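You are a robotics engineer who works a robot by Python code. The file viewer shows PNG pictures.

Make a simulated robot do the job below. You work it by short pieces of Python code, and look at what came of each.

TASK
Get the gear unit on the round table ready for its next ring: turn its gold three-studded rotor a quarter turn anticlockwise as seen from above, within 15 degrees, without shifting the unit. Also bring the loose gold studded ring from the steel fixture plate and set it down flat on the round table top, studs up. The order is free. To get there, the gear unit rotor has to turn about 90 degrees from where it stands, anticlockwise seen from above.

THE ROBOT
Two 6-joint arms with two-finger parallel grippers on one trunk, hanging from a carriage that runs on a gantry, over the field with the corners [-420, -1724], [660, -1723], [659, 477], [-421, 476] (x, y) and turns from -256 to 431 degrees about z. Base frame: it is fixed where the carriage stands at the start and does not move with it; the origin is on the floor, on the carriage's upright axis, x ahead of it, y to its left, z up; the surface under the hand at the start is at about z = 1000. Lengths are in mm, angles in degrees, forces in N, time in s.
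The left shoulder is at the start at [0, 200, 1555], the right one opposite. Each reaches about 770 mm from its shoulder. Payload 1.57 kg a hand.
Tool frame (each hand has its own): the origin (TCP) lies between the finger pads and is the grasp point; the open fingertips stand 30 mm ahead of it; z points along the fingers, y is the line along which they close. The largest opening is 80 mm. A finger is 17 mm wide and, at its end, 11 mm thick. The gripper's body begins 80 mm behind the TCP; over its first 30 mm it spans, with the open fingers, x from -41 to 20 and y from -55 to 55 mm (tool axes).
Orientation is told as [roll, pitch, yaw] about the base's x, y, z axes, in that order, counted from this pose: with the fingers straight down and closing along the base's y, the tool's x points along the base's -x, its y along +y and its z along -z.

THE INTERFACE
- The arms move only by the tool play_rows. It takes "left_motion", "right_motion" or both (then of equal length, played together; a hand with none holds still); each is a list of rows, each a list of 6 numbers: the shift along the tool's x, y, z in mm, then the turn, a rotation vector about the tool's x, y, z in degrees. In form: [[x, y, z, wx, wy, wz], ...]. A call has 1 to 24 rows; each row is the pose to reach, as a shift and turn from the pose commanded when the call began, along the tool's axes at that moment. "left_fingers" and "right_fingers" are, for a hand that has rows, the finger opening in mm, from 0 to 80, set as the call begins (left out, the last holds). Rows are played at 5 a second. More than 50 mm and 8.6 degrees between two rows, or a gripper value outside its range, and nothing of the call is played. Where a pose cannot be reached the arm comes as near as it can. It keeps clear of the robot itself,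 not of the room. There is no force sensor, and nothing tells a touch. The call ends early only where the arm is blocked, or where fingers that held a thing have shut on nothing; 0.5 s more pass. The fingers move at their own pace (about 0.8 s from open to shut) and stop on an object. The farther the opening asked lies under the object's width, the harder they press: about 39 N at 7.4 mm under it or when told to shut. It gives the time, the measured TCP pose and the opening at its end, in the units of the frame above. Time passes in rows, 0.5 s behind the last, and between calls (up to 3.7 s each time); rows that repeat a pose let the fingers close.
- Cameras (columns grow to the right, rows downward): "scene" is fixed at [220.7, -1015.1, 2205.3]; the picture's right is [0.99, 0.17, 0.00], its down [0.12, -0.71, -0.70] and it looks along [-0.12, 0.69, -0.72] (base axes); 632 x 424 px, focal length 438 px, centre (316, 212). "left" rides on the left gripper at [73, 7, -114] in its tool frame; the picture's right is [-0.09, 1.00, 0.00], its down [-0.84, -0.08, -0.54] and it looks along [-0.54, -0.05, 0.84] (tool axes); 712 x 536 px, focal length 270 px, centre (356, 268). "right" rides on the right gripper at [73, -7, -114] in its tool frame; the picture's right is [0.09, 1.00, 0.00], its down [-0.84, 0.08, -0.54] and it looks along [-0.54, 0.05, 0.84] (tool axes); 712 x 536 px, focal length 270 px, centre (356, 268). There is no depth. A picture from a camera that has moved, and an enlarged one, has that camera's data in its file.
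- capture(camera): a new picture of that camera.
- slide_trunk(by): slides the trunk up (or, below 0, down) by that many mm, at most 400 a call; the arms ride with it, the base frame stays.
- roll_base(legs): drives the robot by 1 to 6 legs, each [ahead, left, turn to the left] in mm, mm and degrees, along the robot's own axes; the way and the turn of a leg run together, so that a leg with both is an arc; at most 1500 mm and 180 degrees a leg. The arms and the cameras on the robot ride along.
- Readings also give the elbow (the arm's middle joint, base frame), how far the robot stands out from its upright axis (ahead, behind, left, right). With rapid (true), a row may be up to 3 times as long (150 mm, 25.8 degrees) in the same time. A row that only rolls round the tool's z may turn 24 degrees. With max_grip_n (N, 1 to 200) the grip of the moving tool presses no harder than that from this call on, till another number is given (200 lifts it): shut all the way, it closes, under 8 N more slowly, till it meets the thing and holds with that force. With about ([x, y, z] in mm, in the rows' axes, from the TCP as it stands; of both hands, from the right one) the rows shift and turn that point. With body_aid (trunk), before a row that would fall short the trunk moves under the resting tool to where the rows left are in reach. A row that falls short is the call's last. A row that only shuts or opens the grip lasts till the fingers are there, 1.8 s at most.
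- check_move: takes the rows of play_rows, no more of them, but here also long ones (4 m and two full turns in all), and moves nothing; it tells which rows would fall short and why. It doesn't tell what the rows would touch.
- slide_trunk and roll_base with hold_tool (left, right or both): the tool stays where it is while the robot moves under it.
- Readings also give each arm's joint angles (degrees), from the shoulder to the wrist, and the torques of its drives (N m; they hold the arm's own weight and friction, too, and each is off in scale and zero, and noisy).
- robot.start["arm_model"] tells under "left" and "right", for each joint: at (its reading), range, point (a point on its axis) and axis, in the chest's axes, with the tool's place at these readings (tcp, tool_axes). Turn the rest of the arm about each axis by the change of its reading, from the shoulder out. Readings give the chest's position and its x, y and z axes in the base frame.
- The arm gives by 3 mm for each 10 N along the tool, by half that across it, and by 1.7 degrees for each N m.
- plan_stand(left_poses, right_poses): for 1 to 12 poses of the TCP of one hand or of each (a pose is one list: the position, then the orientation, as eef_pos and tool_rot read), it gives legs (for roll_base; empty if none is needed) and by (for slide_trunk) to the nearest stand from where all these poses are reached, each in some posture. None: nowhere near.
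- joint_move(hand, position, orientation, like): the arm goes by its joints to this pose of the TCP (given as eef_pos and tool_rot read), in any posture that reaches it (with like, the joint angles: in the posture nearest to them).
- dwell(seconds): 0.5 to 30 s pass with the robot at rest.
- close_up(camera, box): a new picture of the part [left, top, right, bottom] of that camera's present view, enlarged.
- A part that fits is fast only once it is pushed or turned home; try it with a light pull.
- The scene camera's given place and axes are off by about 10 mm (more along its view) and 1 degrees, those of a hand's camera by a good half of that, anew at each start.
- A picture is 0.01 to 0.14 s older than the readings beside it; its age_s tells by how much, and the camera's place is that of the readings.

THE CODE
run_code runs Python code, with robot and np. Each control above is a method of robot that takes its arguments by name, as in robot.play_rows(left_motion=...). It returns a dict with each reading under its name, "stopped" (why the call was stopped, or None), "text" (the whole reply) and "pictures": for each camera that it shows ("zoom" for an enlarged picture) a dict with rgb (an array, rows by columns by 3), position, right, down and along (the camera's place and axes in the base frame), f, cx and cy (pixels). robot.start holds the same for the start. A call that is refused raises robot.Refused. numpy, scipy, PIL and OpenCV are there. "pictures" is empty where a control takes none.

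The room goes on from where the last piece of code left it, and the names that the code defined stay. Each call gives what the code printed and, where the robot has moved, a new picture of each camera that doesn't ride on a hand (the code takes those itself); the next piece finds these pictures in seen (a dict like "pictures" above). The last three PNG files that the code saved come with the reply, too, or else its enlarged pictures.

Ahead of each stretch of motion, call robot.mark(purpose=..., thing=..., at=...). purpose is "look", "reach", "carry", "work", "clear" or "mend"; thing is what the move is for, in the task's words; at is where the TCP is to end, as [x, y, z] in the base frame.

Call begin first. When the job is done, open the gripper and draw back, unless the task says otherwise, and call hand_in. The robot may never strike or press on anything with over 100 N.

Request:
begin()

```text
The code runs in /workdir/runs/start0.
t: 0.0
left_eef_pos: [519.7, 199.7, 1164.7]
left_tool_rot: [0.0, -57.3, 0.0]
left_finger_gap: 79.9
left_joint angles: [0.0, 11.6, 0.0, 91.6, 0.0, -45.9, 0.0]
left_joint torques: [-0.74, 7.89, -0.41, 4.47, 0.15, 0.91, -0.08]
left_elbow: [95.3, 197.7, 1266.0]
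right_eef_pos: [518.9, -199.0, 1201.5]
right_tool_rot: [0.0, -57.4, 0.0]
right_finger_gap: 80.2
right_joint angles: [0.0, 12.7, 0.0, 99.1, 0.0, -54.5, 0.0]
right_joint torques: [-0.4, 8.56, 0.09, 5.15, 0.01, 0.88, -0.03]
right_elbow: [98.8, -199.6, 1268.5]
trunk travel left (down, up): [-554.0, 82.0]
robot x, y, heading: [-0.7, -1.8, -0.0]
stands out: [549.0, 94.0, 263.0, 263.0]
chest position: [-0.9, 0.1, 1554.9]
chest axes: [[1.0, 0.0, 0.0], [0.0, 1.0, 0.0], [0.0, 0.0, 1.0]]
at 0 s; pictures: scene
```

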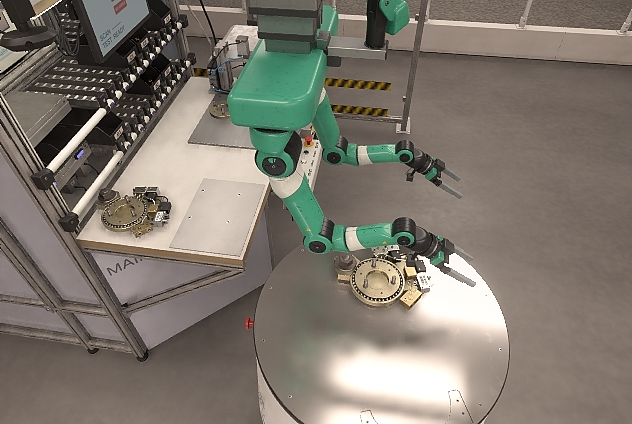

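```python
from PIL import Image
import json
print(robot.start.keys())
for k,v in robot.start.items():
    if k not in('pictures','text'): print(k, v)
def save(p,name):
    Image.fromarray(np.asarray(p['rgb']).astype(np.uint8)).save(name)
def cam(p): return {k:v for k,v in p.items() if k!='rgb'}
r=robot.close_up(camera='scene',box=[320,230,450,320]); z1=r['pictures']['zoom']; save(z1,'z1.png'); print(cam(z1), z1['rgb'].shape)
r=robot.close_up(camera='scene',box=[170,40,290,160]); z2=r['pictures']['zoom']; save(z2,'z2.png')
r=robot.close_up(camera='scene',box=[80,165,210,255]); z3=r['pictures']['zoom']; save(z3,'z3.png')
```

```text
dict_keys(['stopped', 'text', 't', 'left_eef_pos', 'left_tool_rot', 'left_finger_gap', 'left_joint angles', 'left_joint torques', 'left_elbow', 'right_eef_pos', 'right_tool_rot', 'right_finger_gap', 'right_joint angles', 'right_joint torques', 'right_elbow', 'trunk travel left (down, up)', 'robot x, y, heading', 'stands out', 'chest position', 'chest axes', 'pictures', 'arm_model'])
stopped None
t 0.0
left_eef_pos [519.7, 199.7, 1164.7]
left_tool_rot [0.0, -57.3, 0.0]
left_finger_gap 79.9
left_joint angles [0.0, 11.6, 0.0, 91.6, 0.0, -45.9, 0.0]
left_joint torques [-0.74, 7.89, -0.41, 4.47, 0.15, 0.91, -0.08]
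left_elbow [95.3, 197.7, 1266.0]
right_eef_pos [518.9, -199.0, 1201.5]
right_tool_rot [0.0, -57.4, 0.0]
right_finger_gap 80.2
right_joint angles [0.0, 12.7, 0.0, 99.1, 0.0, -54.5, 0.0]
right_joint torques [-0.4, 8.56, 0.09, 5.15, 0.01, 0.88, -0.03]
right_elbow [98.8, -199.6, 1268.5]
trunk travel left (down, up) [-554.0, 82.0]
robot x, y, heading [-0.7, -1.8, -0.0]
stands out [549.0, 94.0, 263.0, 263.0]
chest position [-0.9, 0.1, 1554.9]
chest axes [[1.0, 0.0, 0.0], [0.0, 1.0, 0.0], [0.0, 0.0, 1.0]]
arm_model {'left': {'at': [0.0, 11.6, 0.0, 91.56, 0.0, -45.87, 0.0], 'range': [[-107.0, 107.0], [-66.0, 124.0], [0.0, 0.0], [2.0, 147.0], [-164.0, 164.0], [-55.0, 115.0], [-172.0, 172.0]], 'point': [[0.0, 199.6, 95.2], [0.0, 199.6, 0.0], [18.3, 199.6, -89.0], [93.7, 199.6, -290.0], [174.5, 199.6, -305.4], [330.2, 199.6, -269.0], [389.1, 199.6, -306.8]], 'axis': [[0.0, 0.0, 1.0], [0.0, -1.0, 0.0], [0.0, 0.0, 0.0], [0.0, -1.0, 0.0], [-0.9737, 0.0, -0.2278], [0.0, -1.0, 0.0], [-0.8415, 0.0, 0.5402]], 'slides': [False, False, False, False, False, False, False], 'tcp': [519.5, 199.6, -390.5], 'tool_axes': [[-0.5402, 0.0, -0.8415], [0.0, 1.0, 0.0], [0.8415, 0.0, -0.5402]]}, 'right': {'at': [0.0, 12.74, 0.0, 99.09, 0.01, -54.55, -0.01], 'range': [[-107.0, 107.0], [-66.0, 124.0], [0.0, 0.0], [2.0, 147.0], [-164.0, 164.0], [-55.0, 115.0], [-172.0, 172.0]], 'point': [[0.0, -199.6, 95.2], [0.0, -199.6, 0.0], [20.0, -199.6, -88.6], [99.4, -199.6, -288.0], [181.7, -199.6, -291.1], [330.1, -199.6, -231.6], [389.0, -199.6, -269.4]], 'axis': [[0.0, 0.0, -1.0], [-0.0001, -1.0, 0.0], [0.0, 0.0, 0.0], [-0.0001, -1.0, 0.0], [0.9282, -0.0001, 0.372], [0.0, -1.0, -0.0001], [0.8415, 0.0, -0.5403]], 'slides': [False, False, False, False, False, False, False], 'tcp': [519.4, -199.6, -353.2], 'tool_axes':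 [[-0.5403, -0.0001, -0.8415], [0.0, 1.0, 0.0], [0.8415, 0.0, -0.5403]]}}
{'position': array([  220.7, -1015.1,  2205.3]), 'right': array([0.9861, 0.166 , 0.    ]), 'down': array([ 0.1192, -0.7085, -0.6956]), 'along': array([-0.1154,  0.6859, -0.7185]), 'f': 2062.0, 'cx': -9.1, 'cy': -84.8, 'age_s': 0.105} (424, 632, 3)
at 0 s; pictures: z1.png, z2.png, z3.png
```

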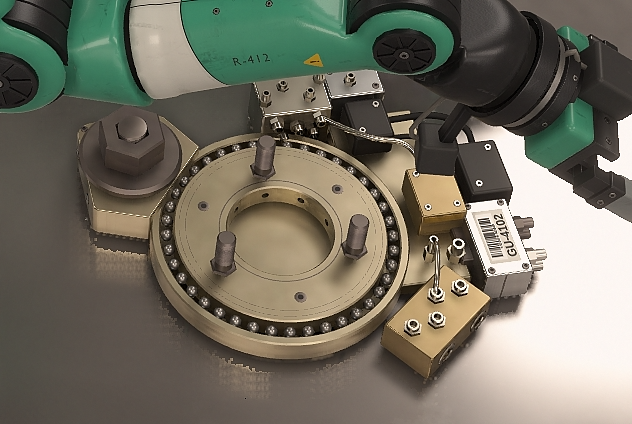

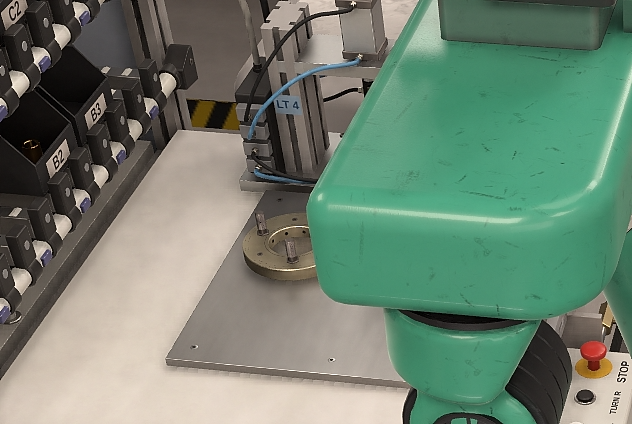

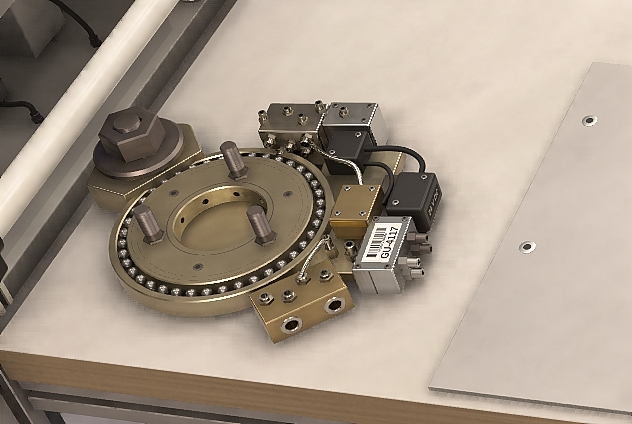

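```python
r=robot.capture(camera='left'); pl=r['pictures']['left']; save(pl,'l.png'); print(cam(pl))
r=robot.capture(camera='right'); pr=r['pictures']['right']; save(pr,'r.png'); print(cam(pr))
r=robot.capture(camera='scene'); ps=r['pictures']['scene']; print(cam(ps))
Image.fromarray(ps['rgb']).resize((1896,1272),Image.LANCZOS).save('s.png')
```

```text
{'position': array([ 385.5,  205.6, 1163.3]), 'right': array([0.0499, 0.9956, 0.0789]), 'down': array([-0.0044, -0.0788,  0.9969]), 'along': array([ 9.988e-01, -5.010e-02,  5.000e-04]), 'f': 270.3, 'cx': 356.0, 'cy': 268.0, 'age_s': 0.093}
{'position': array([ 383.7, -207.4, 1202.4]), 'right': array([-0.0495,  0.9956, -0.0791]), 'down': array([-0.0048,  0.079 ,  0.9969]), 'along': array([9.988e-01, 4.980e-02, 9.000e-04]), 'f': 270.3, 'cx': 356.0, 'cy': 268.0, 'age_s': 0.088}
{'position': array([  220.7, -1015.1,  2205.3]), 'right': array([0.9861, 0.166 , 0.    ]), 'down': array([ 0.1192, -0.7085, -0.6956]), 'along': array([-0.1154,  0.6859, -0.7185]), 'f': 437.7, 'cx': 316.0, 'cy': 212.0, 'age_s': 0.105}
at 0 s; pictures: l.png, r.png, s.png
```

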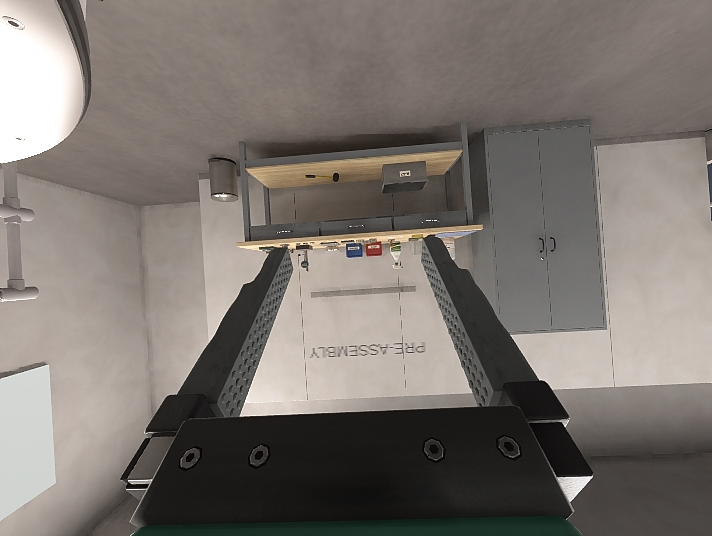

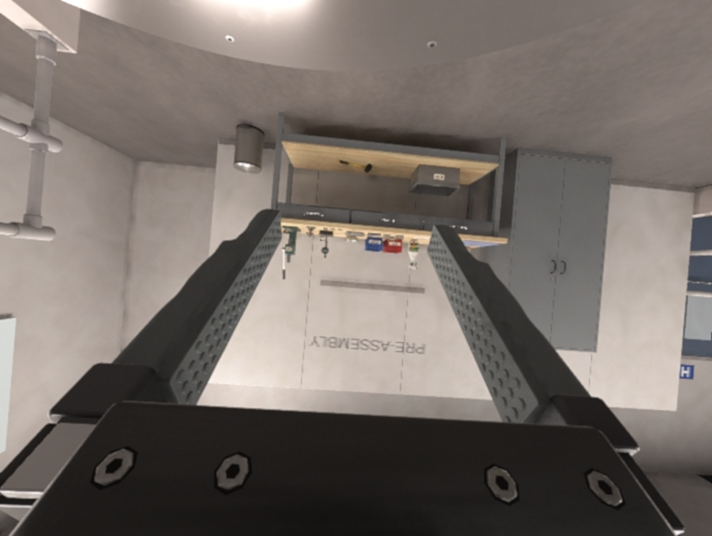

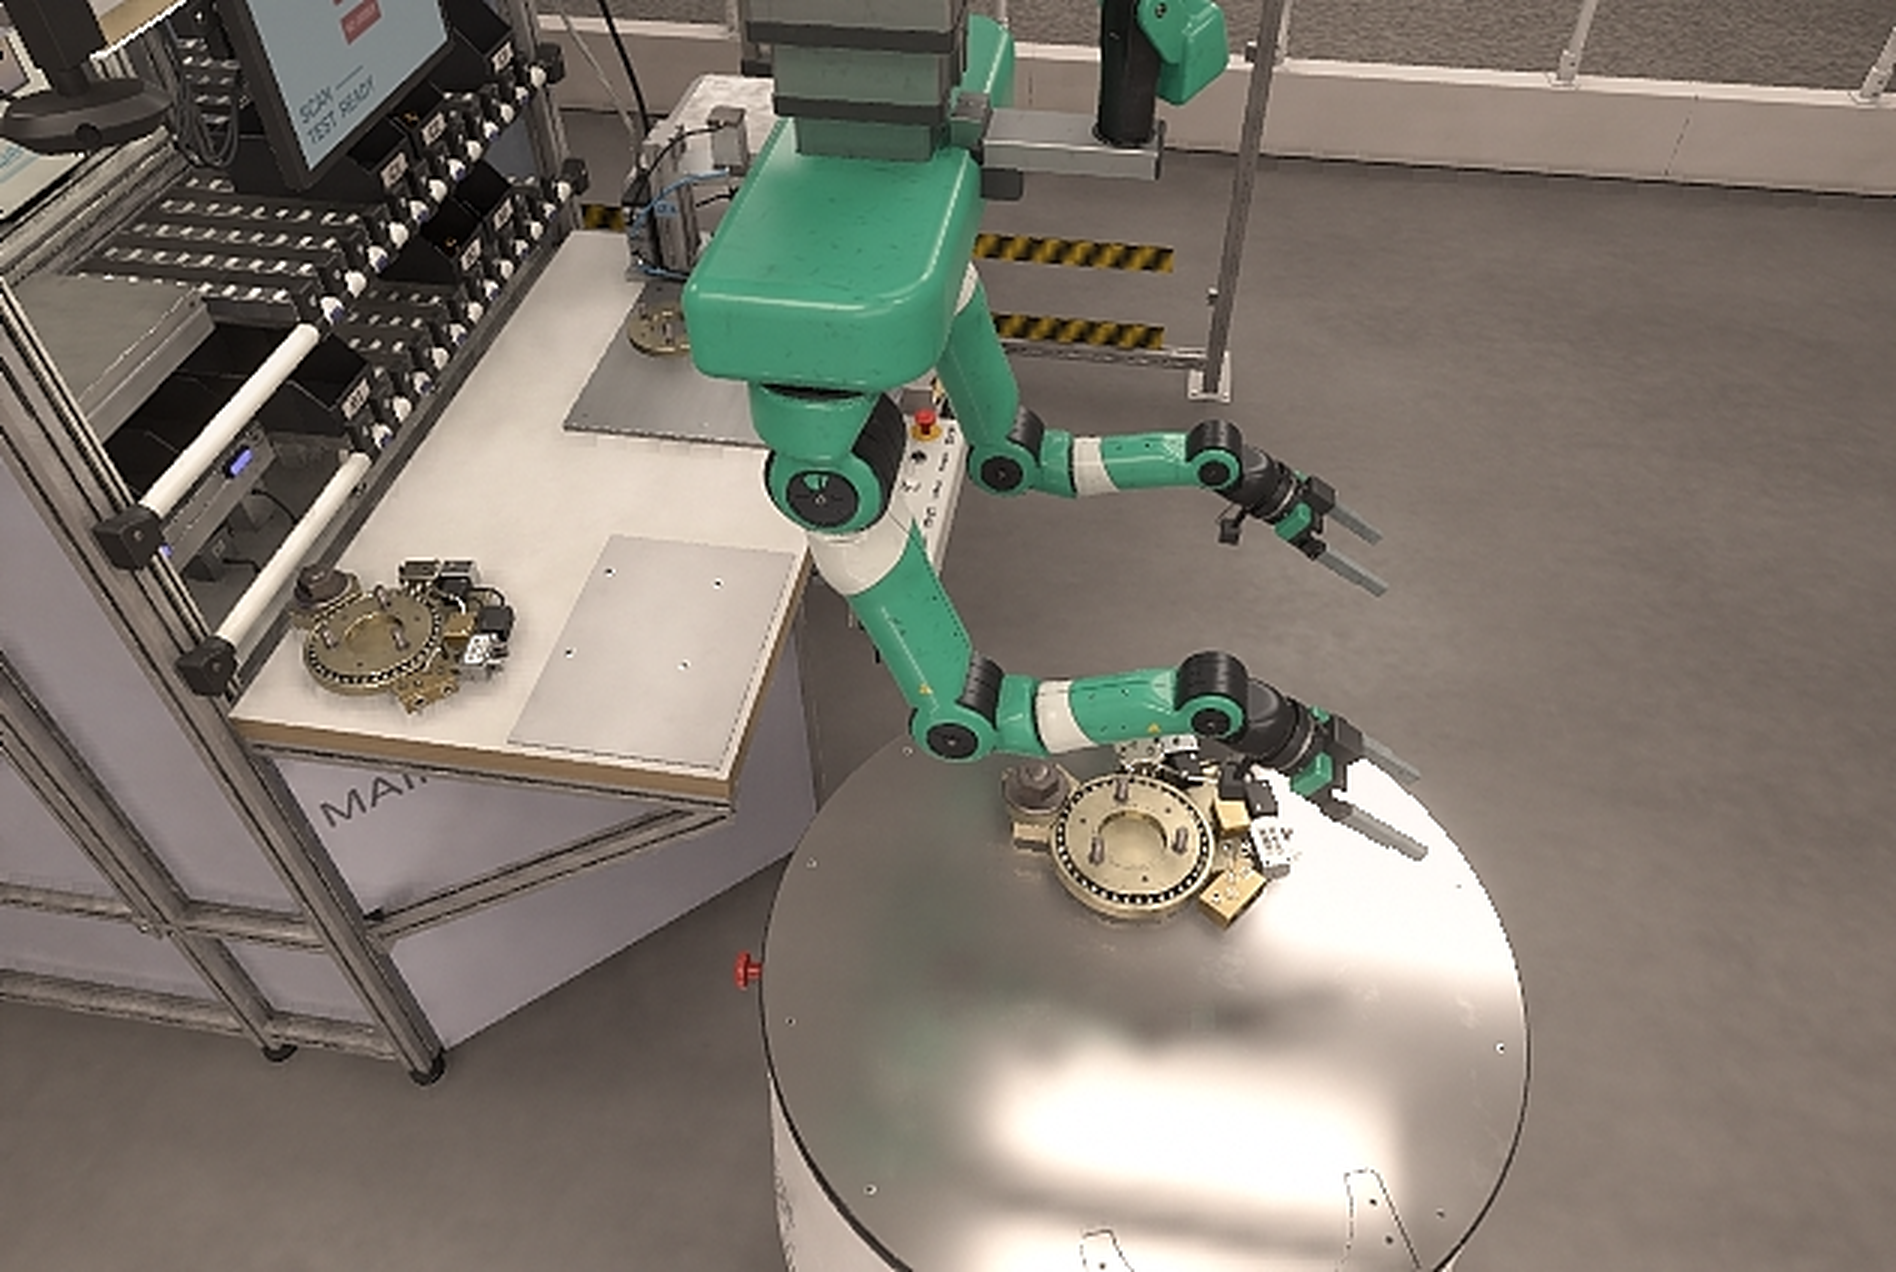

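```python
from scipy.spatial.transform import Rotation as Rot
import cv2
def ray(p,u,v):
    d=np.array(p['along'])+np.array(p['right'])*(u-p['cx'])/p['f']+np.array(p['down'])*(v-p['cy'])/p['f']
    return np.array(p['position'],float), d/np.linalg.norm(d)
def onz(p,u,v,z):
    o,d=ray(p,u,v); return o+d*(z-o[2])/d[2]
def proj(p,X):
    X=np.array(X,float)-np.array(p['position'])
    zz=X@np.array(p['along'])
    return np.stack([p['cx']+p['f']*(X@np.array(p['right']))/zz, p['cy']+p['f']*(X@np.array(p['down']))/zz],-1)
np.set_printoptions(precision=1,suppress=True)
R0=np.diag([-1.,1,-1])
def rpy2R(a): return Rot.from_euler('xyz',a,degrees=True).as_matrix()@R0
def R2rpy(R): return Rot.from_matrix(R@R0.T).as_euler('xyz',degrees=True)
print(rpy2R([0,-57.3,0]).T.round(3).tolist())
for n,(u,v) in dict(s1=(266,143),s2=(359,221),s3=(226,239)).items(): print(n,onz(z1,u,v,1070))
for n,(u,v) in dict(s1=(263,171),s2=(354,249),s3=(223,266),c=(281,230)).items(): print(n,onz(z1,u,v,1035))
# table
pts=[(762,975),(790,860),(880,750),(1530,1050),(1500,900),(1440,810),(1480,1220),(880,1260),(800,1140)]
P=np.array([onz(ps,u/3,v/3,1000) for u,v in pts]);print(P)
A=np.c_[2*P[:,:2],np.ones(len(P))];s=np.linalg.lstsq(A,(P[:,:2]**2).sum(1),rcond=None)[0];print(s[:2],np.sqrt(s[2]+s[0]**2+s[1]**2),np.linalg.norm(P[:,:2]-s[:2],axis=1))
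for z in (900,950,1000,1050): print(z,'ring',onz(z2,288,240,z+20),onz(z2,243,250,z+20),'bench corners',onz(ps,728/3,780/3,z),onz(ps,232/3,715/3,z),onz(ps,575/3,232/3,z))
for h in ('left','right'):
    T=np.array(robot.start[h+'_eef_pos']);R=rpy2R(robot.start[h+'_tool_rot'])
    for s_ in (-1,1): print(h,proj(ps,T+R@np.array([0,s_*45.5,30]))*3)
r=robot.close_up(camera='scene',box=[330,245,435,315]); z1b=r['pictures']['zoom']; 
Image.fromarray(z1b['rgb']).resize((1264,848),Image.LANCZOS).save('z1.png')
r=robot.close_up(camera='scene',box=[180,80,285,150]); z2b=r['pictures']['zoom']; 
Image.fromarray(z2b['rgb']).resize((1264,848),Image.LANCZOS).save('z2.png')
r=robot.close_up(camera='scene',box=[330,140,570,300]); z4=r['pictures']['zoom']; 
Image.fromarray(z4['rgb']).resize((1264,848),Image.LANCZOS).save('z4.png')
```

```text
[[-0.54, 0.0, -0.842], [0.0, 1.0, 0.0], [0.842, 0.0, -0.54]]
s1 [ 262.6 -116.1 1070. ]
s2 [ 328.9 -171.6 1070. ]
s3 [ 242.3 -201.  1070. ]
s1 [ 263.6 -113.6 1035. ]
s2 [ 329.9 -169.6 1035. ]
s3 [ 242.9 -198.3 1035. ]
c [ 279.6 -162.1 1035. ]
[[ -80.3 -371.6 1000. ]
 [ -87.  -230.3 1000. ]
 [ -20.9  -62.2 1000. ]
 [ 682.4 -326.1 1000. ]
 [ 674.4 -154.  1000. ]
 [ 621.9  -42.4 1000. ]
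 [ 616.  -501.4 1000. ]
 [  94.5 -623.8 1000. ]
 [  -0.4 -531.7 1000. ]]
[ 299.9 -279.8] 392.0299237760189 [391.2 390.1 387.7 385.3 395.  400.1 386.  400.6 392. ]
900 ring [-605.1  887.4  920. ] [-662.8  850.4  920. ] bench corners [-218.7  -61.9  900. ] [-888.2  -66.2  900. ] [-897.5 1201.6  900. ]
950 ring [-573.   813.4  970. ] [-628.4  777.8  970. ] bench corners [-201.9  -98.4  950. ] [-845.7 -102.5  950. ] [-854.7 1116.7  950. ]
1000 ring [-540.8  739.4 1020. ] [-594.1  705.2 1020. ] bench corners [-185.  -134.9 1000. ] [-803.2 -138.9 1000. ] [-811.9 1031.8 1000. ]
1050 ring [-508.7  665.4 1070. ] [-559.7  632.7 1070. ] bench corners [-168.2 -171.4 1050. ] [-760.7 -175.2 1050. ] [-769.   946.9 1050. ]
left [1390.8  588.9]
left [1385.8  537.4]
right [1427.4  852.8]
right [1419.6  776.4]
at 0 s; pictures: z1.png, z2.png, z4.png
```

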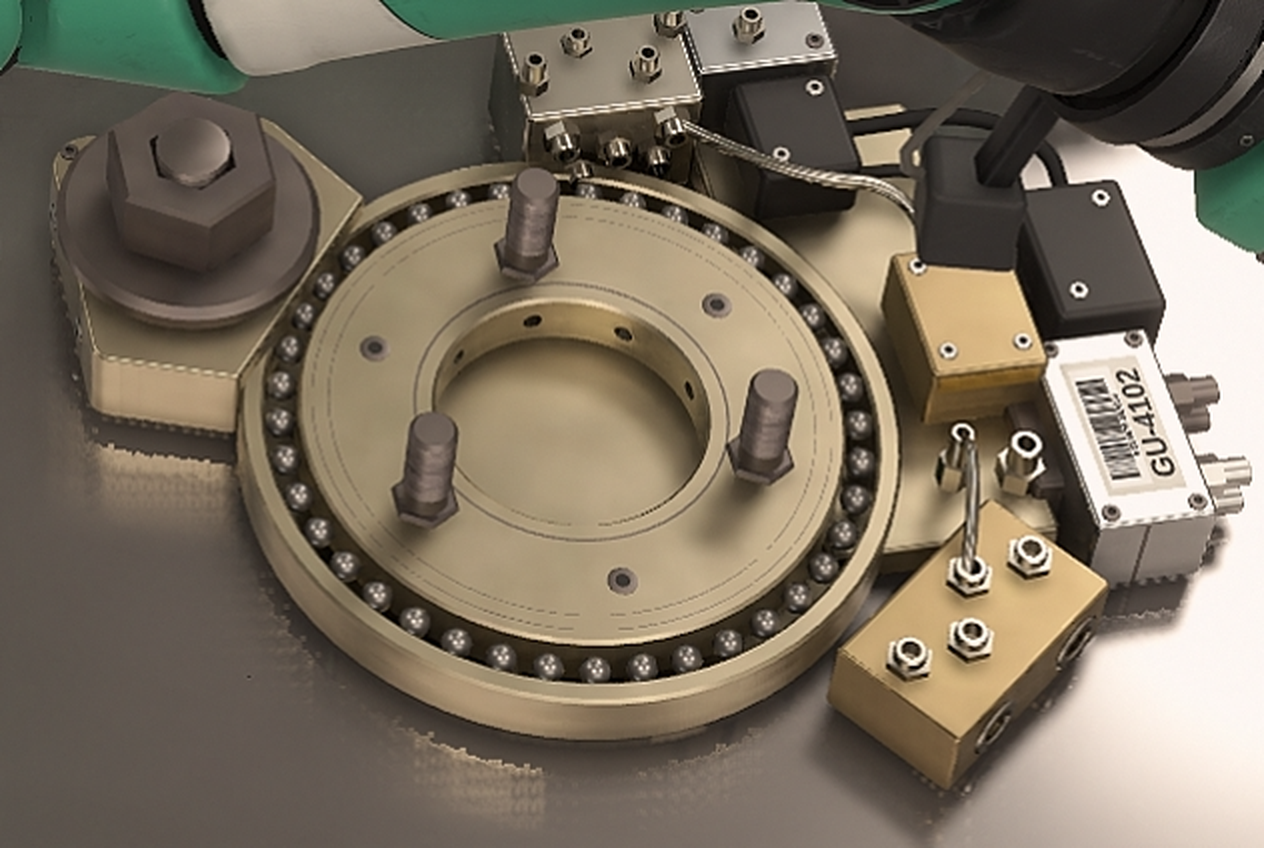

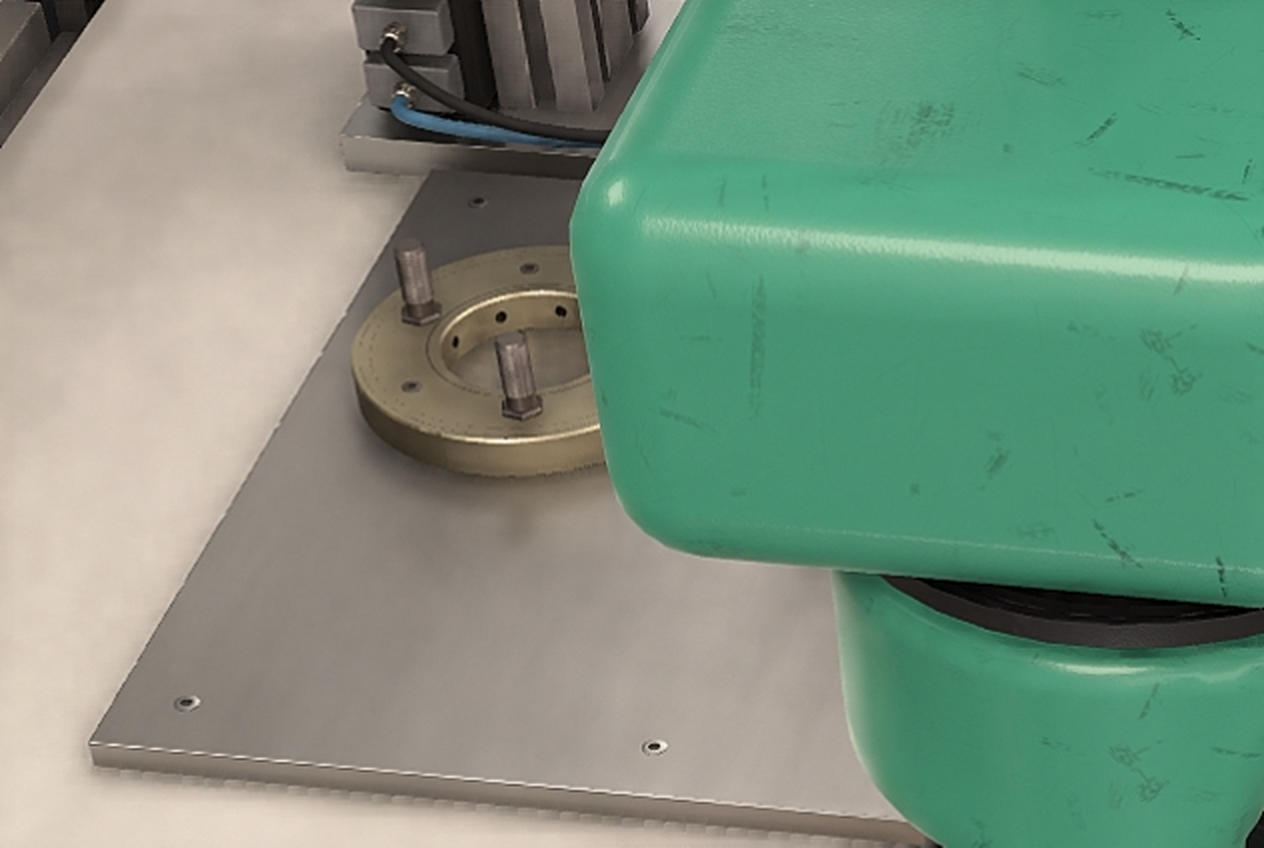

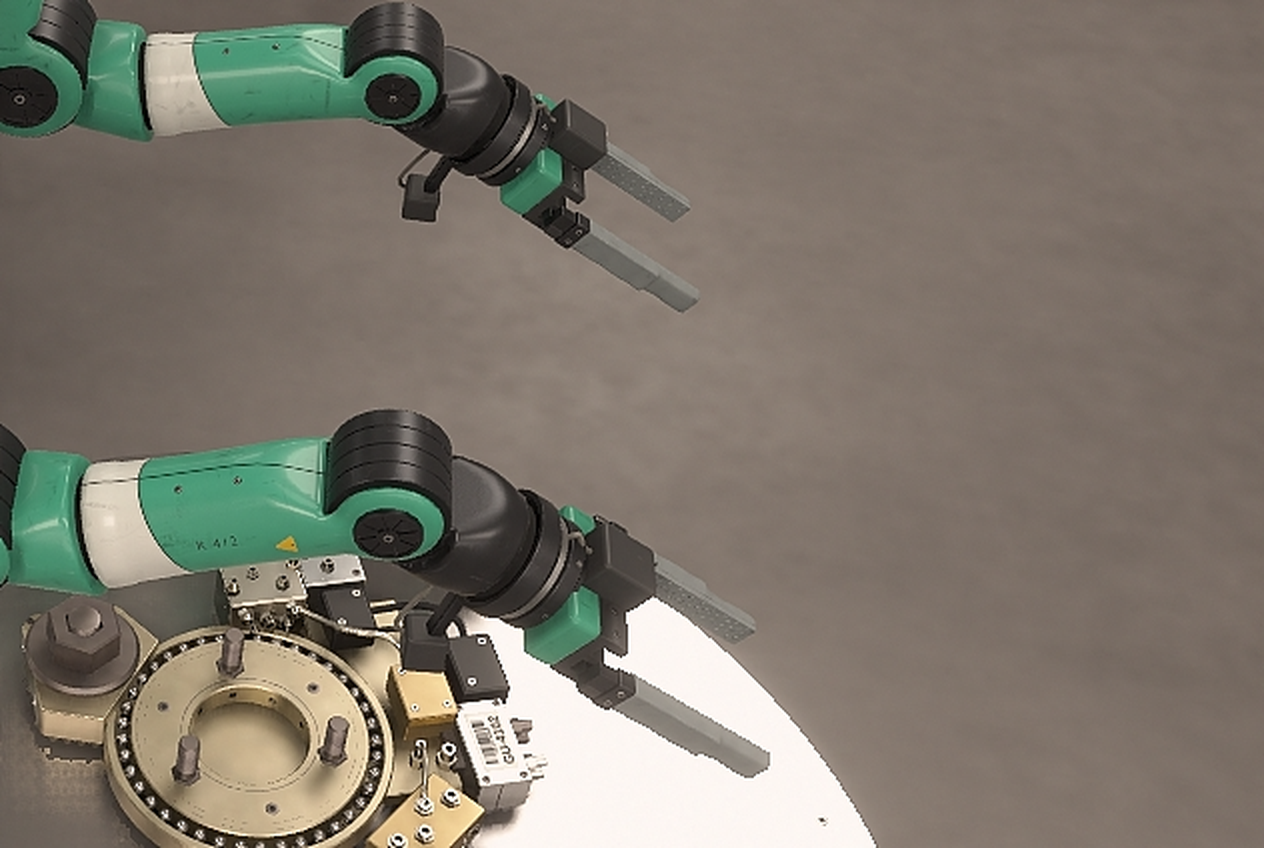

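```python
from scipy.optimize import least_squares
AM=robot.start['arm_model']
def fk(h,q,allp=False):
    m=AM[h]; R=np.eye(3); t=np.zeros(3); pts=[]
    for i in range(7):
        a=np.array(m['axis'][i]); p=np.array(m['point'][i]); pts.append(R@p+t)
        if np.linalg.norm(a)<.5: continue
        Ri=Rot.from_rotvec(a/np.linalg.norm(a)*np.radians(q[i]-m['at'][i])).as_matrix()
        t=R@(p-Ri@p)+t; R=R@Ri
    T=R@np.array(m['tcp'])+t; RT=R@np.array(m['tool_axes']).T
    return (T,RT,pts) if allp else (T,RT)
IDX=[0,1,3,4,5,6]
def Rz(a): return Rot.from_euler('z',a,degrees=True).as_matrix()
def ik(h,T,R,q0,chest,head=0):
    Tc=Rz(-head)@(np.array(T)-np.array(chest)); Rc=Rz(-head)@R
    rg=np.array(AM[h]['range'])[IDX]
    def f(x):
        q=np.zeros(7);q[IDX]=x;t,r=fk(h,q)
        return np.r_[t-Tc,200*Rot.from_matrix(r@Rc.T).as_rotvec()]
    s=least_squares(f,np.clip(np.array(q0)[IDX],rg[:,0]+.01,rg[:,1]-.01),bounds=(rg[:,0],rg[:,1]))
    q=np.zeros(7);q[IDX]=s.x;return q,np.linalg.norm(s.fun)
def tri(obs):
    A=np.zeros((3,3));b=np.zeros(3)
    for p,u,v in obs:
        o,d=ray(p,u,v);M=np.eye(3)-np.outer(d,d);A+=M;b+=M@o
    X=np.linalg.solve(A,b);return X,[proj(p,X)-[u,v] for p,u,v in obs]
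print(tri([(pr,229,39),(ps,1501/3,1048/3)]),tri([(pr,432,44),(ps,1459/3,886/3)]))
print('foot',onz(ps,428/3,1072/3,0),onz(ps,278/3,1050/3,0),'post foot',onz(ps,1210/3,385/3,0))
for z in (850,900,950,1000):
    S=np.array([onz(z3,u,v,z+35) for u,v in [(238,173),(265,236),(154,236)]]);print(z,S.mean(0),np.linalg.norm(S-S.mean(0),axis=1))
S=np.array([onz(z1b,u/2,v/2,1035) for u,v in [(374,348),(716,305),(623,581)]]);print(S.mean(0),np.linalg.norm(S-S.mean(0),axis=1),np.linalg.norm(S-np.roll(S,1,0),axis=1))
for z in (900,950,1000,1030):
    print(z,np.linalg.norm(onz(z2b,410/2,386/2,z)-onz(z2b,529/2,268/2,z)),np.linalg.norm(onz(z2b,421/2,313/2,z)-onz(z2b,521/2,407/2,z)))
r=robot.close_up(camera='left',box=[190,190,530,446]); fl=r['pictures']['zoom']; print(cam(fl),fl['rgb'].shape)
r=robot.close_up(camera='right',box=[160,160,560,461]); fr=r['pictures']['zoom']; print(cam(fr))
def big(p,name,k=2,g=1.0):
    a=(255*(np.asarray(p['rgb'])/255.)**g).astype(np.uint8)
    Image.fromarray(a).resize((a.shape[1]*k,a.shape[0]*k),Image.LANCZOS).save(name)
big(fl,'fl.png',2,.6);big(fr,'fr.png',2,.6)
```

```text
(array([ 652. , -330.4,  996.4]), [array([3.7, 5.5]), array([-1.2,  1. ])]) (array([ 635. , -138.6,  989.5]), [array([1.5, 2.9]), array([-0.4,  0.7])])
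foot [-862.4 -121.1    0. ] [-1145.5  -126.6     0. ] post foot [ 441.3 2203.     0. ]
850 [-788.3  119.7  885. ] [53.  55.3 56.3]
900 [-750.1   76.8  935. ] [50.9 53.2 54.1]
950 [-711.9   33.8  985. ] [48.9 51.2 52. ]
1000 [-673.7   -9.2 1035. ] [46.9 49.1 49.9]
[ 279.1 -161.9 1035. ] [55.3 55.3 55.3] [95.8 95.8 95.8]
900 103.59588389818653 93.99086663402012
950 99.62760519221138 90.39051167217146
1000 95.65932648623645 86.7901567103228
1030 93.27835926265132 84.6299437332135
{'position': array([ 385.5,  205.6, 1163.3]), 'right': array([0. , 1. , 0.1]), 'down': array([-0. , -0.1,  1. ]), 'along': array([ 1. , -0.1,  0. ]), 'f': 566.0, 'cx': 347.6, 'cy': 163.3, 'age_s': 0.093} (536, 712, 3)
{'position': array([ 383.7, -207.4, 1202.4]), 'right': array([-0. ,  1. , -0.1]), 'down': array([-0. ,  0.1,  1. ]), 'along': array([1., 0., 0.]), 'f': 481.1, 'cx': 348.9, 'cy': 192.3, 'age_s': 0.088}
at 0 s; pictures: fl.png, fr.png
```

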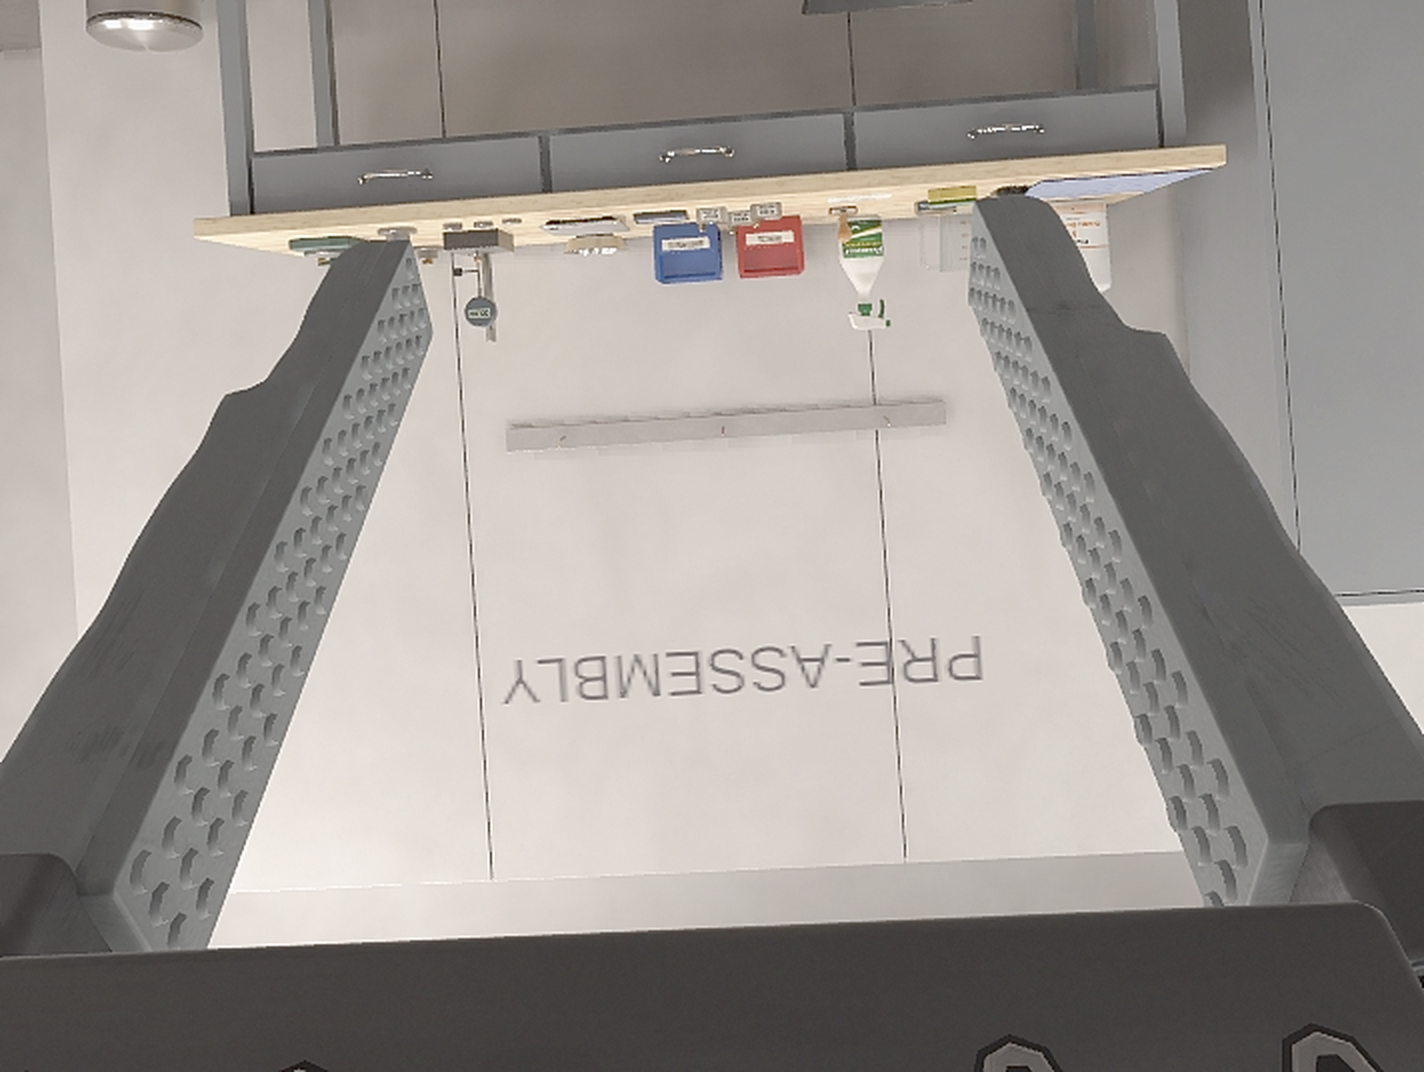

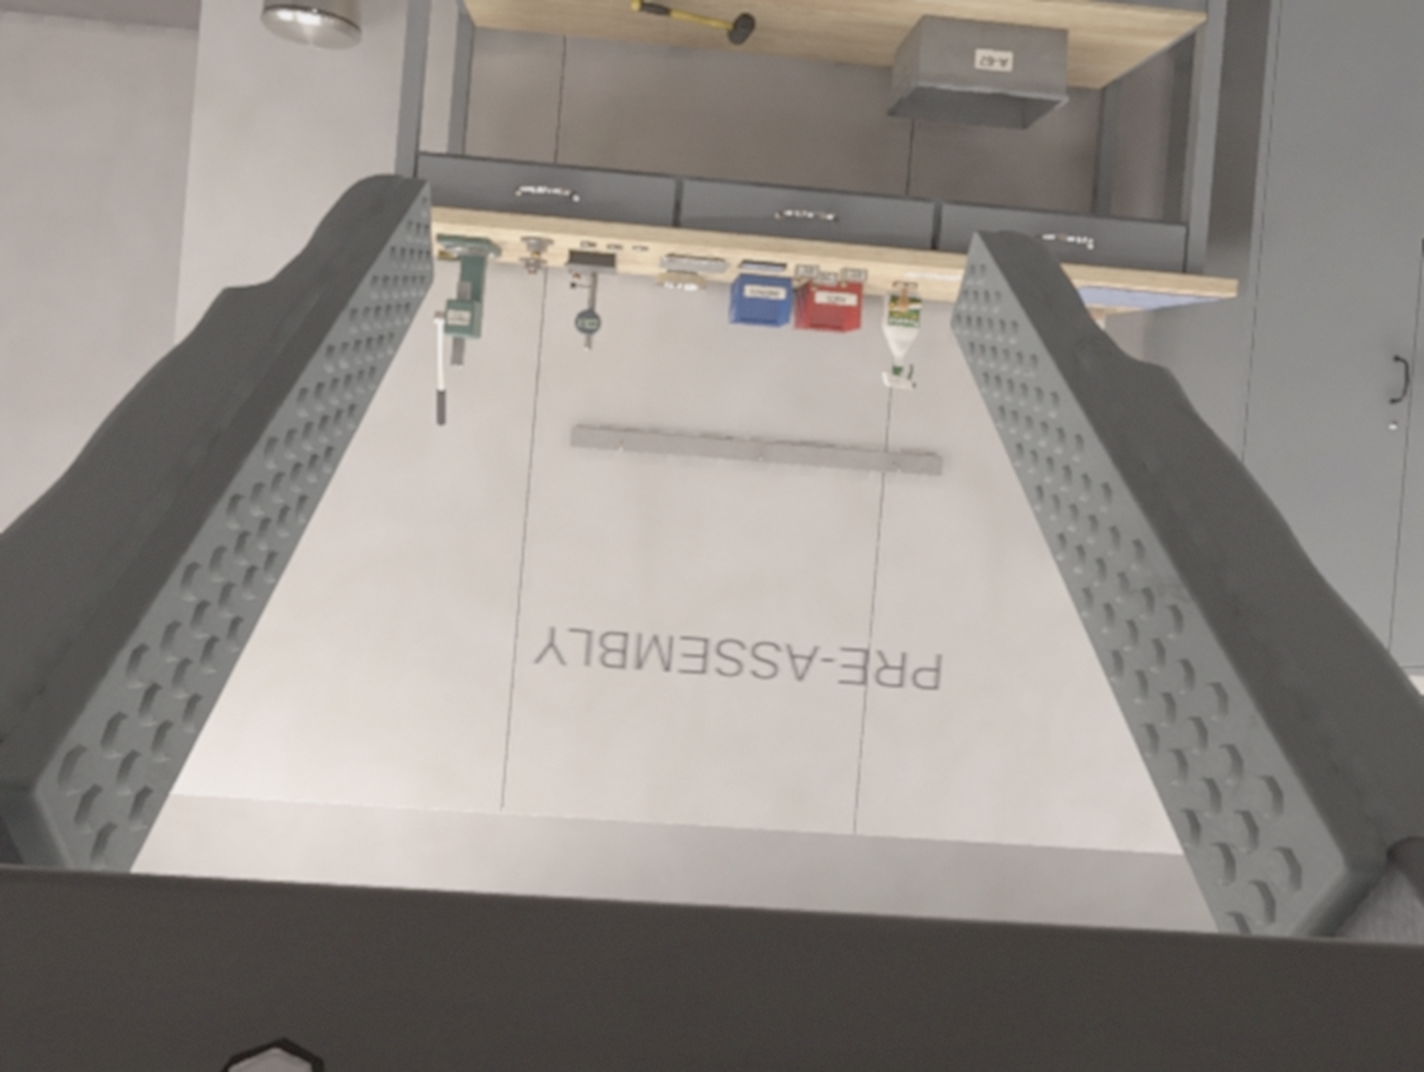

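```python
st=robot.start
def pose(r,h): return np.array(r[h+'_eef_pos'],float), rpy2R(r[h+'_tool_rot'])
NOM={}
for h,p in (('left',pl),('right',pr)):
    T,R=pose(st,h); C=np.c_[p['right'],p['down'],p['along']]
    NOM[h]=(R.T@(p['position']-T), Rot.from_matrix(R.T@C).as_matrix()); print(h,NOM[h][0],NOM[h][1].T.round(3).tolist())
def camtool(h,x,p):
    o=NOM[h][0]+NOM[h][1]@x[:3]; C=NOM[h][1]@Rot.from_rotvec(np.radians(x[3:6])).as_matrix()
    return dict(position=o,right=C[:,0],down=C[:,1],along=C[:,2],f=p['f'],cx=p['cx'],cy=p['cy'])
def camworld(h,x,p,T,R):
    c=camtool(h,x,p); c=dict(c,position=T+R@c['position'],right=R@c['right'],down=R@c['down'],along=R@c['along']); 
    if 'rgb' in p: c['rgb']=p['rgb']
    return c
FO={'left':dict(p=fl,P=pl,tip=[(409,240),(433,333),(976,199),(968,300)],rear=[(113,893),(1270,842)],edge=[(207,947),(1207,905)],scr=[(190,458),(259,455),(433,450),(508,447)],bg=[(508,437),(944,412),(194,238),(1226,165),(481,312),(493,880),(905,862)]),
    'right':dict(p=fr,P=pr,tip=[(428,181),(433,272),(976,232),(951,322)],rear=[(34,793),(1349,868)],edge=[(132,872),(1217,932)],scr=[(113,467),(233,472),(501,484),(603,488)],bg=[(572,435),(942,464),None,(1237,297),(588,322),(502,808),(855,833)])}
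def fres(x):
    res=[];zb,w=x[12],x[13];sx,sz=x[14],x[15];sy=x[16:20]
    for k,h in enumerate(('left','right')):
        o=FO[h];xx=x[6*k:6*k+6];c=camtool(h,xx,o['p'])
        res+=list(((proj(c,[[w,-40,30],[-w,-40,30],[w,40,30],[-w,40,30]])-np.array(o['tip'])/2)/1.5).ravel())
        res+=list(((proj(c,[[x[20],-40,zb],[x[20],40,zb]])-np.array(o['rear'])/2)/1.5).ravel())
        for s_,e in zip((-1,1),o['edge']):
            a,b=proj(c,[[-w,40*s_,30],[-x[20],40*s_,zb]]);d=(b-a)/np.linalg.norm(b-a);e=np.array(e)/2-a;res.append((d[0]*e[1]-d[1]*e[0])/1.5)
        c=camtool(h,xx,o['P'])
        res+=list(((proj(c,[[sx,y,sz] for y in sy])-np.array(o['scr']))/1.).ravel())
        res+=list(xx/np.array([5,5,9,.6,.6,.6]))
    cl=camworld('left',x[:6],fl,*pose(st,'left'));cr=camworld('right',x[6:12],fr,*pose(st,'right'))
    for a,b in zip(FO['left']['bg'],FO['right']['bg']):
        if b: res+=list(np.ravel(tri([(cl,a[0]/2,a[1]/2),(cr,b[0]/2,b[1]/2)])[1])/1.5)
    res.append((w-8.5)/.5)
    return np.array(res)
x0=np.r_[np.zeros(12),-65,8.5,20,-85,-30,-15,15,30,8.5]
s=least_squares(fres,x0);xf=s.x
with np.printoptions(precision=2): print(xf[:6],xf[6:12],xf[12:]);print(s.fun); print(np.sqrt(np.diag(np.linalg.inv(s.jac.T@s.jac))))
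CAL={'left':xf[:6].copy(),'right':xf[6:12].copy()}
cr=camworld('right',CAL['right'],pr,*pose(st,'right'));cl=camworld('left',CAL['left'],pl,*pose(st,'left'))
print(tri([(cr,229,39),(ps,1501/3,1048/3)]),tri([(cr,432,44),(ps,1459/3,886/3)]))
print(onz(cr,229,39,1000),onz(cr,432,44,1000),onz(cl,13,23,1000),onz(cl,21,138,1000))
print(tri([(cr,432,44),(cl,21,138)]))
```

```text
left [  73.7    5.9 -112.2] [[-0.093, 0.996, -0.001], [-0.836, -0.079, -0.542], [-0.54, -0.05, 0.84]]
right [  72.1   -8.4 -114.4] [[0.093, 0.996, 0.001], [-0.837, 0.079, -0.541], [-0.539, 0.05, 0.841]]
[ 0.69 -5.99 -4.49  0.21  0.19 -0.73] [ 1.1   1.31 16.61 -0.41  0.13 -0.28] [-67.16   7.86  19.01 -86.15 -33.36 -18.31  17.97  32.87   7.94]
[ 0.37  0.03 -0.1  -0.28 -0.41  0.34  0.41 -1.27 -0.01  0.09  0.16  0.
  0.45 -0.58 -0.21  0.01  0.05  0.6   0.18 -0.46 -0.17 -0.06  0.14 -1.2
 -0.5   0.35  0.32 -1.21 -0.09 -0.55  0.11  1.85  0.03 -0.41 -0.22  0.43
  0.01 -0.55 -0.08  0.45 -0.41  0.45  0.12  0.05 -0.03  0.19 -0.13 -0.33
  0.13  0.05  0.22  0.26  1.85 -0.69  0.22 -0.47  0.07  0.47 -0.   -0.41
 -0.   -0.02  0.    0.02  0.03  0.19  0.   -0.16  0.03  0.19 -0.   -0.16
 -0.03 -0.47 -0.01  0.41  0.05  0.3  -0.02 -0.25 -1.29]
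[0.46 0.55 0.55 0.19 0.19 0.16 0.38 0.47 0.51 0.18 0.19 0.15 0.53 0.16
 0.69 0.61 0.47 0.31 0.33 0.5  0.15]
(array([ 656. , -328.1, 1003.3]), [array([-2.5, -3.7]), array([ 0.8, -0.6])]) (array([ 632. , -145.1, 1005.7]), [array([-1.1, -2.1]), array([ 0.3, -0.5])])
[ 664.3 -329.5 1000. ] [ 640.8 -141.7 1000. ] [ 530.3    8.4 1000. ] [ 643.3 -141.2 1000. ]
(array([ 642.7, -141.2,  999.4]), [array([-0.1,  1.2]), array([-0.8, -0.8])])
at 0 s; pictures: none, as the robot has not moved
```

```python
def wrap(a): return (a+180)%360-180
def aik(h,T,R,chest,head=0):
    # analytic IK, returns list of (q, margin)
    m=AM[h];sg=1 if h=='left' else -1
    Tc=Rz(-head)@(np.array(T)-np.array(chest)); Rc=Rz(-head)@R
    W=Tc-225.0*Rc[:,2]-np.array([0,sg*199.6,0])
    az=np.degrees(np.arctan2(W[1],W[0])); r=np.hypot(W[0],W[1]); D=np.linalg.norm(W)
    L1,L2=304.7,237.45
    c=(D*D-L1*L1-L2*L2)/(2*L1*L2)
    if abs(c)>1: return []
    e=np.degrees(np.arccos(c)); a1=np.degrees(np.arctan2(r,-W[2])-np.arctan2(L2*np.sin(np.radians(e)),L1+L2*np.cos(np.radians(e))))
    j2=a1-6.3; j4=a1+e+8.08-j2; f=np.radians(j2+j4)
    F=Rz(az)@np.array([[-np.cos(f),0,-np.sin(f)],[0,1,0],[np.sin(f),0,-np.cos(f)]]).T
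    a,b,c=Rot.from_matrix(F.T@Rc).as_euler('ZYZ',degrees=True)
    out=[]
    for (A,B,C) in ((a,b,c),(wrap(a+180),-b,wrap(c+180))):
        q=np.array([sg*az,j2,0,j4,-sg*A,-B,-sg*C]); rg=np.array(m['range'])
        mg=np.minimum(q-rg[:,0],rg[:,1]-q)[IDX].min(); out.append((q,min(mg,e-10)))
    return out
ch=np.array(st['chest position'])
for h in ('left','right'):
    q=np.array([20,30,0,70,40,-30,25.]);T,R=fk(h,q);print(aik(h,T+ch,R,ch))
Cn=np.array([281,-161,1059.])
def arcpose(C,ang,yaw,tilt,rad=50.,tip=18.):
    R=rpy2R([0,-tilt,yaw]);G=C+rad*np.array([np.cos(np.radians(ang)),np.sin(np.radians(ang)),0]);return G-R[:,2]*tip,R
for dz in (0,80):
  for h in ('right','left'):
    for a0 in (108,-11,228):
      for off in (0,180):
        for br in (0,1):
          row=[]
          for d in range(0,91,15):
            ok=[t for t in range(-45,56,5) if (lambda s:len(s) and s[br][1]>3)(aik(h,*arcpose(Cn,a0+d,a0+d+off,t),ch+[0,0,dz]))]
            pos=[t for t in ok if t>=0];neg=[t for t in ok if t<0]
            row.append((min(pos) if pos else None,max(neg) if neg else None))
          if all(r_[0] is not None for r_ in row) or all(r_[1] is not None for r_ in row): print(dz,h,a0,off,br,row)
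```

```text
[(array([ 20.,  30.,   0.,  70.,  40., -30.,  25.]), np.float64(25.013135084755465)), (array([  20.,   30.,    0.,   70., -140.,   30., -155.]), np.float64(16.97976854013035))]
[(array([ 20.,  30.,   0.,  70.,  40., -30.,  25.]), np.float64(25.024625324304928)), (array([  20.,   30.,    0.,   70., -140.,   30., -155.]), np.float64(16.990939649340817))]
0 right 108 0 1 [(20, -20), (None, -20), (None, -20), (None, -25), (None, -30), (None, -45), (None, -40)]
0 right 108 180 1 [(20, -20), (20, None), (20, None), (25, None), (30, None), (45, None), (40, None)]
80 right 108 0 1 [(20, -20), (25, -20), (30, -20), (None, -25), (None, -30), (None, -40), (None, -35)]
80 right 108 180 1 [(20, -20), (20, -25), (20, -30), (25, None), (30, None), (40, None), (35, None)]
80 right -11 0 1 [(35, None), (55, None), (45, None), (30, None), (25, None), (25, None), (20, -30)]
at 0 s; pictures: none, as the robot has not moved
```

```python
def onx(p,u,v,x):
    o,d=ray(p,u,v); return o+d*(x-o[0])/d[0]
def ony(p,u,v,y):
    o,d=ray(p,u,v); return o+d*(y-o[1])/d[1]
for x in (-500,-600,-700,-800): print(x,'monitor',onx(ps,300/3,190/3,x),onx(ps,455/3,50/3,x))
print('plate',[onz(z2b,u/2,v/2,980) for u,v in [(90,742),(432,170),(900,818)]])
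print('fixture base',onz(z2b,343/2,168/2,970))
print('ring',[onz(z2b,u/2,v/2,1000) for u,v in [(410,386),(529,268),(421,315),(521,409),(530,341)]])
print('fixture top',[ony(z2,u,v,1000) for u,v in [(280,10),(362,5),(365,75),(320,75)]])
print('estop',onz(ps,925/3,420/3,980))
print('head',[ony(ps,u/3,v/3,0) for u,v in [(1160,170),(1228,50),(1180,100)]])
for tilt in (10,15,20,25,30):
    print('tilt',tilt)
    for z in range(-640,-400,30):
        ok=[r_ for r_ in range(250,700,5) if (lambda s:len(s) and max(x[1] for x in s if x[0][5]<0)>2)(aik('right',[r_,-199.6,z],rpy2R([0,-tilt,0]),[0,0,0]))]
        print('  ',z,(ok[0],ok[-1]) if ok else None,end=';')
    print()
r=robot.close_up(camera='scene',box=[0,0,200,134]); big(r['pictures']['zoom'],'a.png',2,.8)
r=robot.close_up(camera='scene',box=[170,0,340,114]); big(r['pictures']['zoom'],'b.png',2,.8)
r=robot.close_up(camera='scene',box=[240,100,400,230]); big(r['pictures']['zoom'],'c.png',2,.8)
```

```text
-500 monitor [-500.   -67.7 1664.4] [-500.   241.9 1659.5]
-600 monitor [-600.    63.8 1589.3] [-600.   416.3 1583.8]
-700 monitor [-700.   195.2 1514.3] [-700.   590.7 1508. ]
-800 monitor [-800.   326.7 1439.2] [-800.   765.1 1432.3]
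plate [array([-636.5,  503.3,  980. ]), array([-640.6,  921.8,  980. ]), array([-317.8,  509. ,  980. ])]
fixture base [-686.9  932.6  970. ]
ring [array([-581.7,  728.9, 1000. ]), array([-561.2,  822.4, 1000. ]), array([-594.3,  780.3, 1000. ]), array([-531.7,  720.4, 1000. ]), array([-543.6,  769.1, 1000. ])]
fixture top [array([-604.8, 1000. , 1223.9]), array([-483. , 1000. , 1240.4]), array([-491.5, 1000. , 1136.1]), array([-559.7, 1000. , 1130.4])]
estop [-88.2 606.7 980. ]
head [array([ 222.3,    0. , 1708.7]), array([ 261.5,    0. , 1806. ]), array([ 231. ,    0. , 1766.1])]
tilt 10
   -640 (350, 375);   -610 (405, 410);   -580 None;   -550 None;   -520 None;   -490 None;   -460 None;   -430 None;
tilt 15
   -640 (290, 390);   -610 (400, 425);   -580 (450, 455);   -550 None;   -520 None;   -490 None;   -460 None;   -430 None;
tilt 20
   -640 (250, 400);   -610 (360, 440);   -580 (440, 470);   -550 (485, 495);   -520 (515, 515);   -490 None;   -460 None;   -430 None;
tilt 25
   -640 (250, 410);   -610 (250, 445);   -580 (400, 480);   -550 (470, 505);   -520 (515, 530);   -490 (545, 550);   -460 None;   -430 None;
tilt 30
   -640 (250, 415);   -610 (250, 455);   -580 (250, 485);   -550 (250, 515);   -520 (500, 540);   -490 (540, 560);   -460 (570, 580);   -430 (595, 595);
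at 0 s; pictures: a.png, b.png, c.png
```

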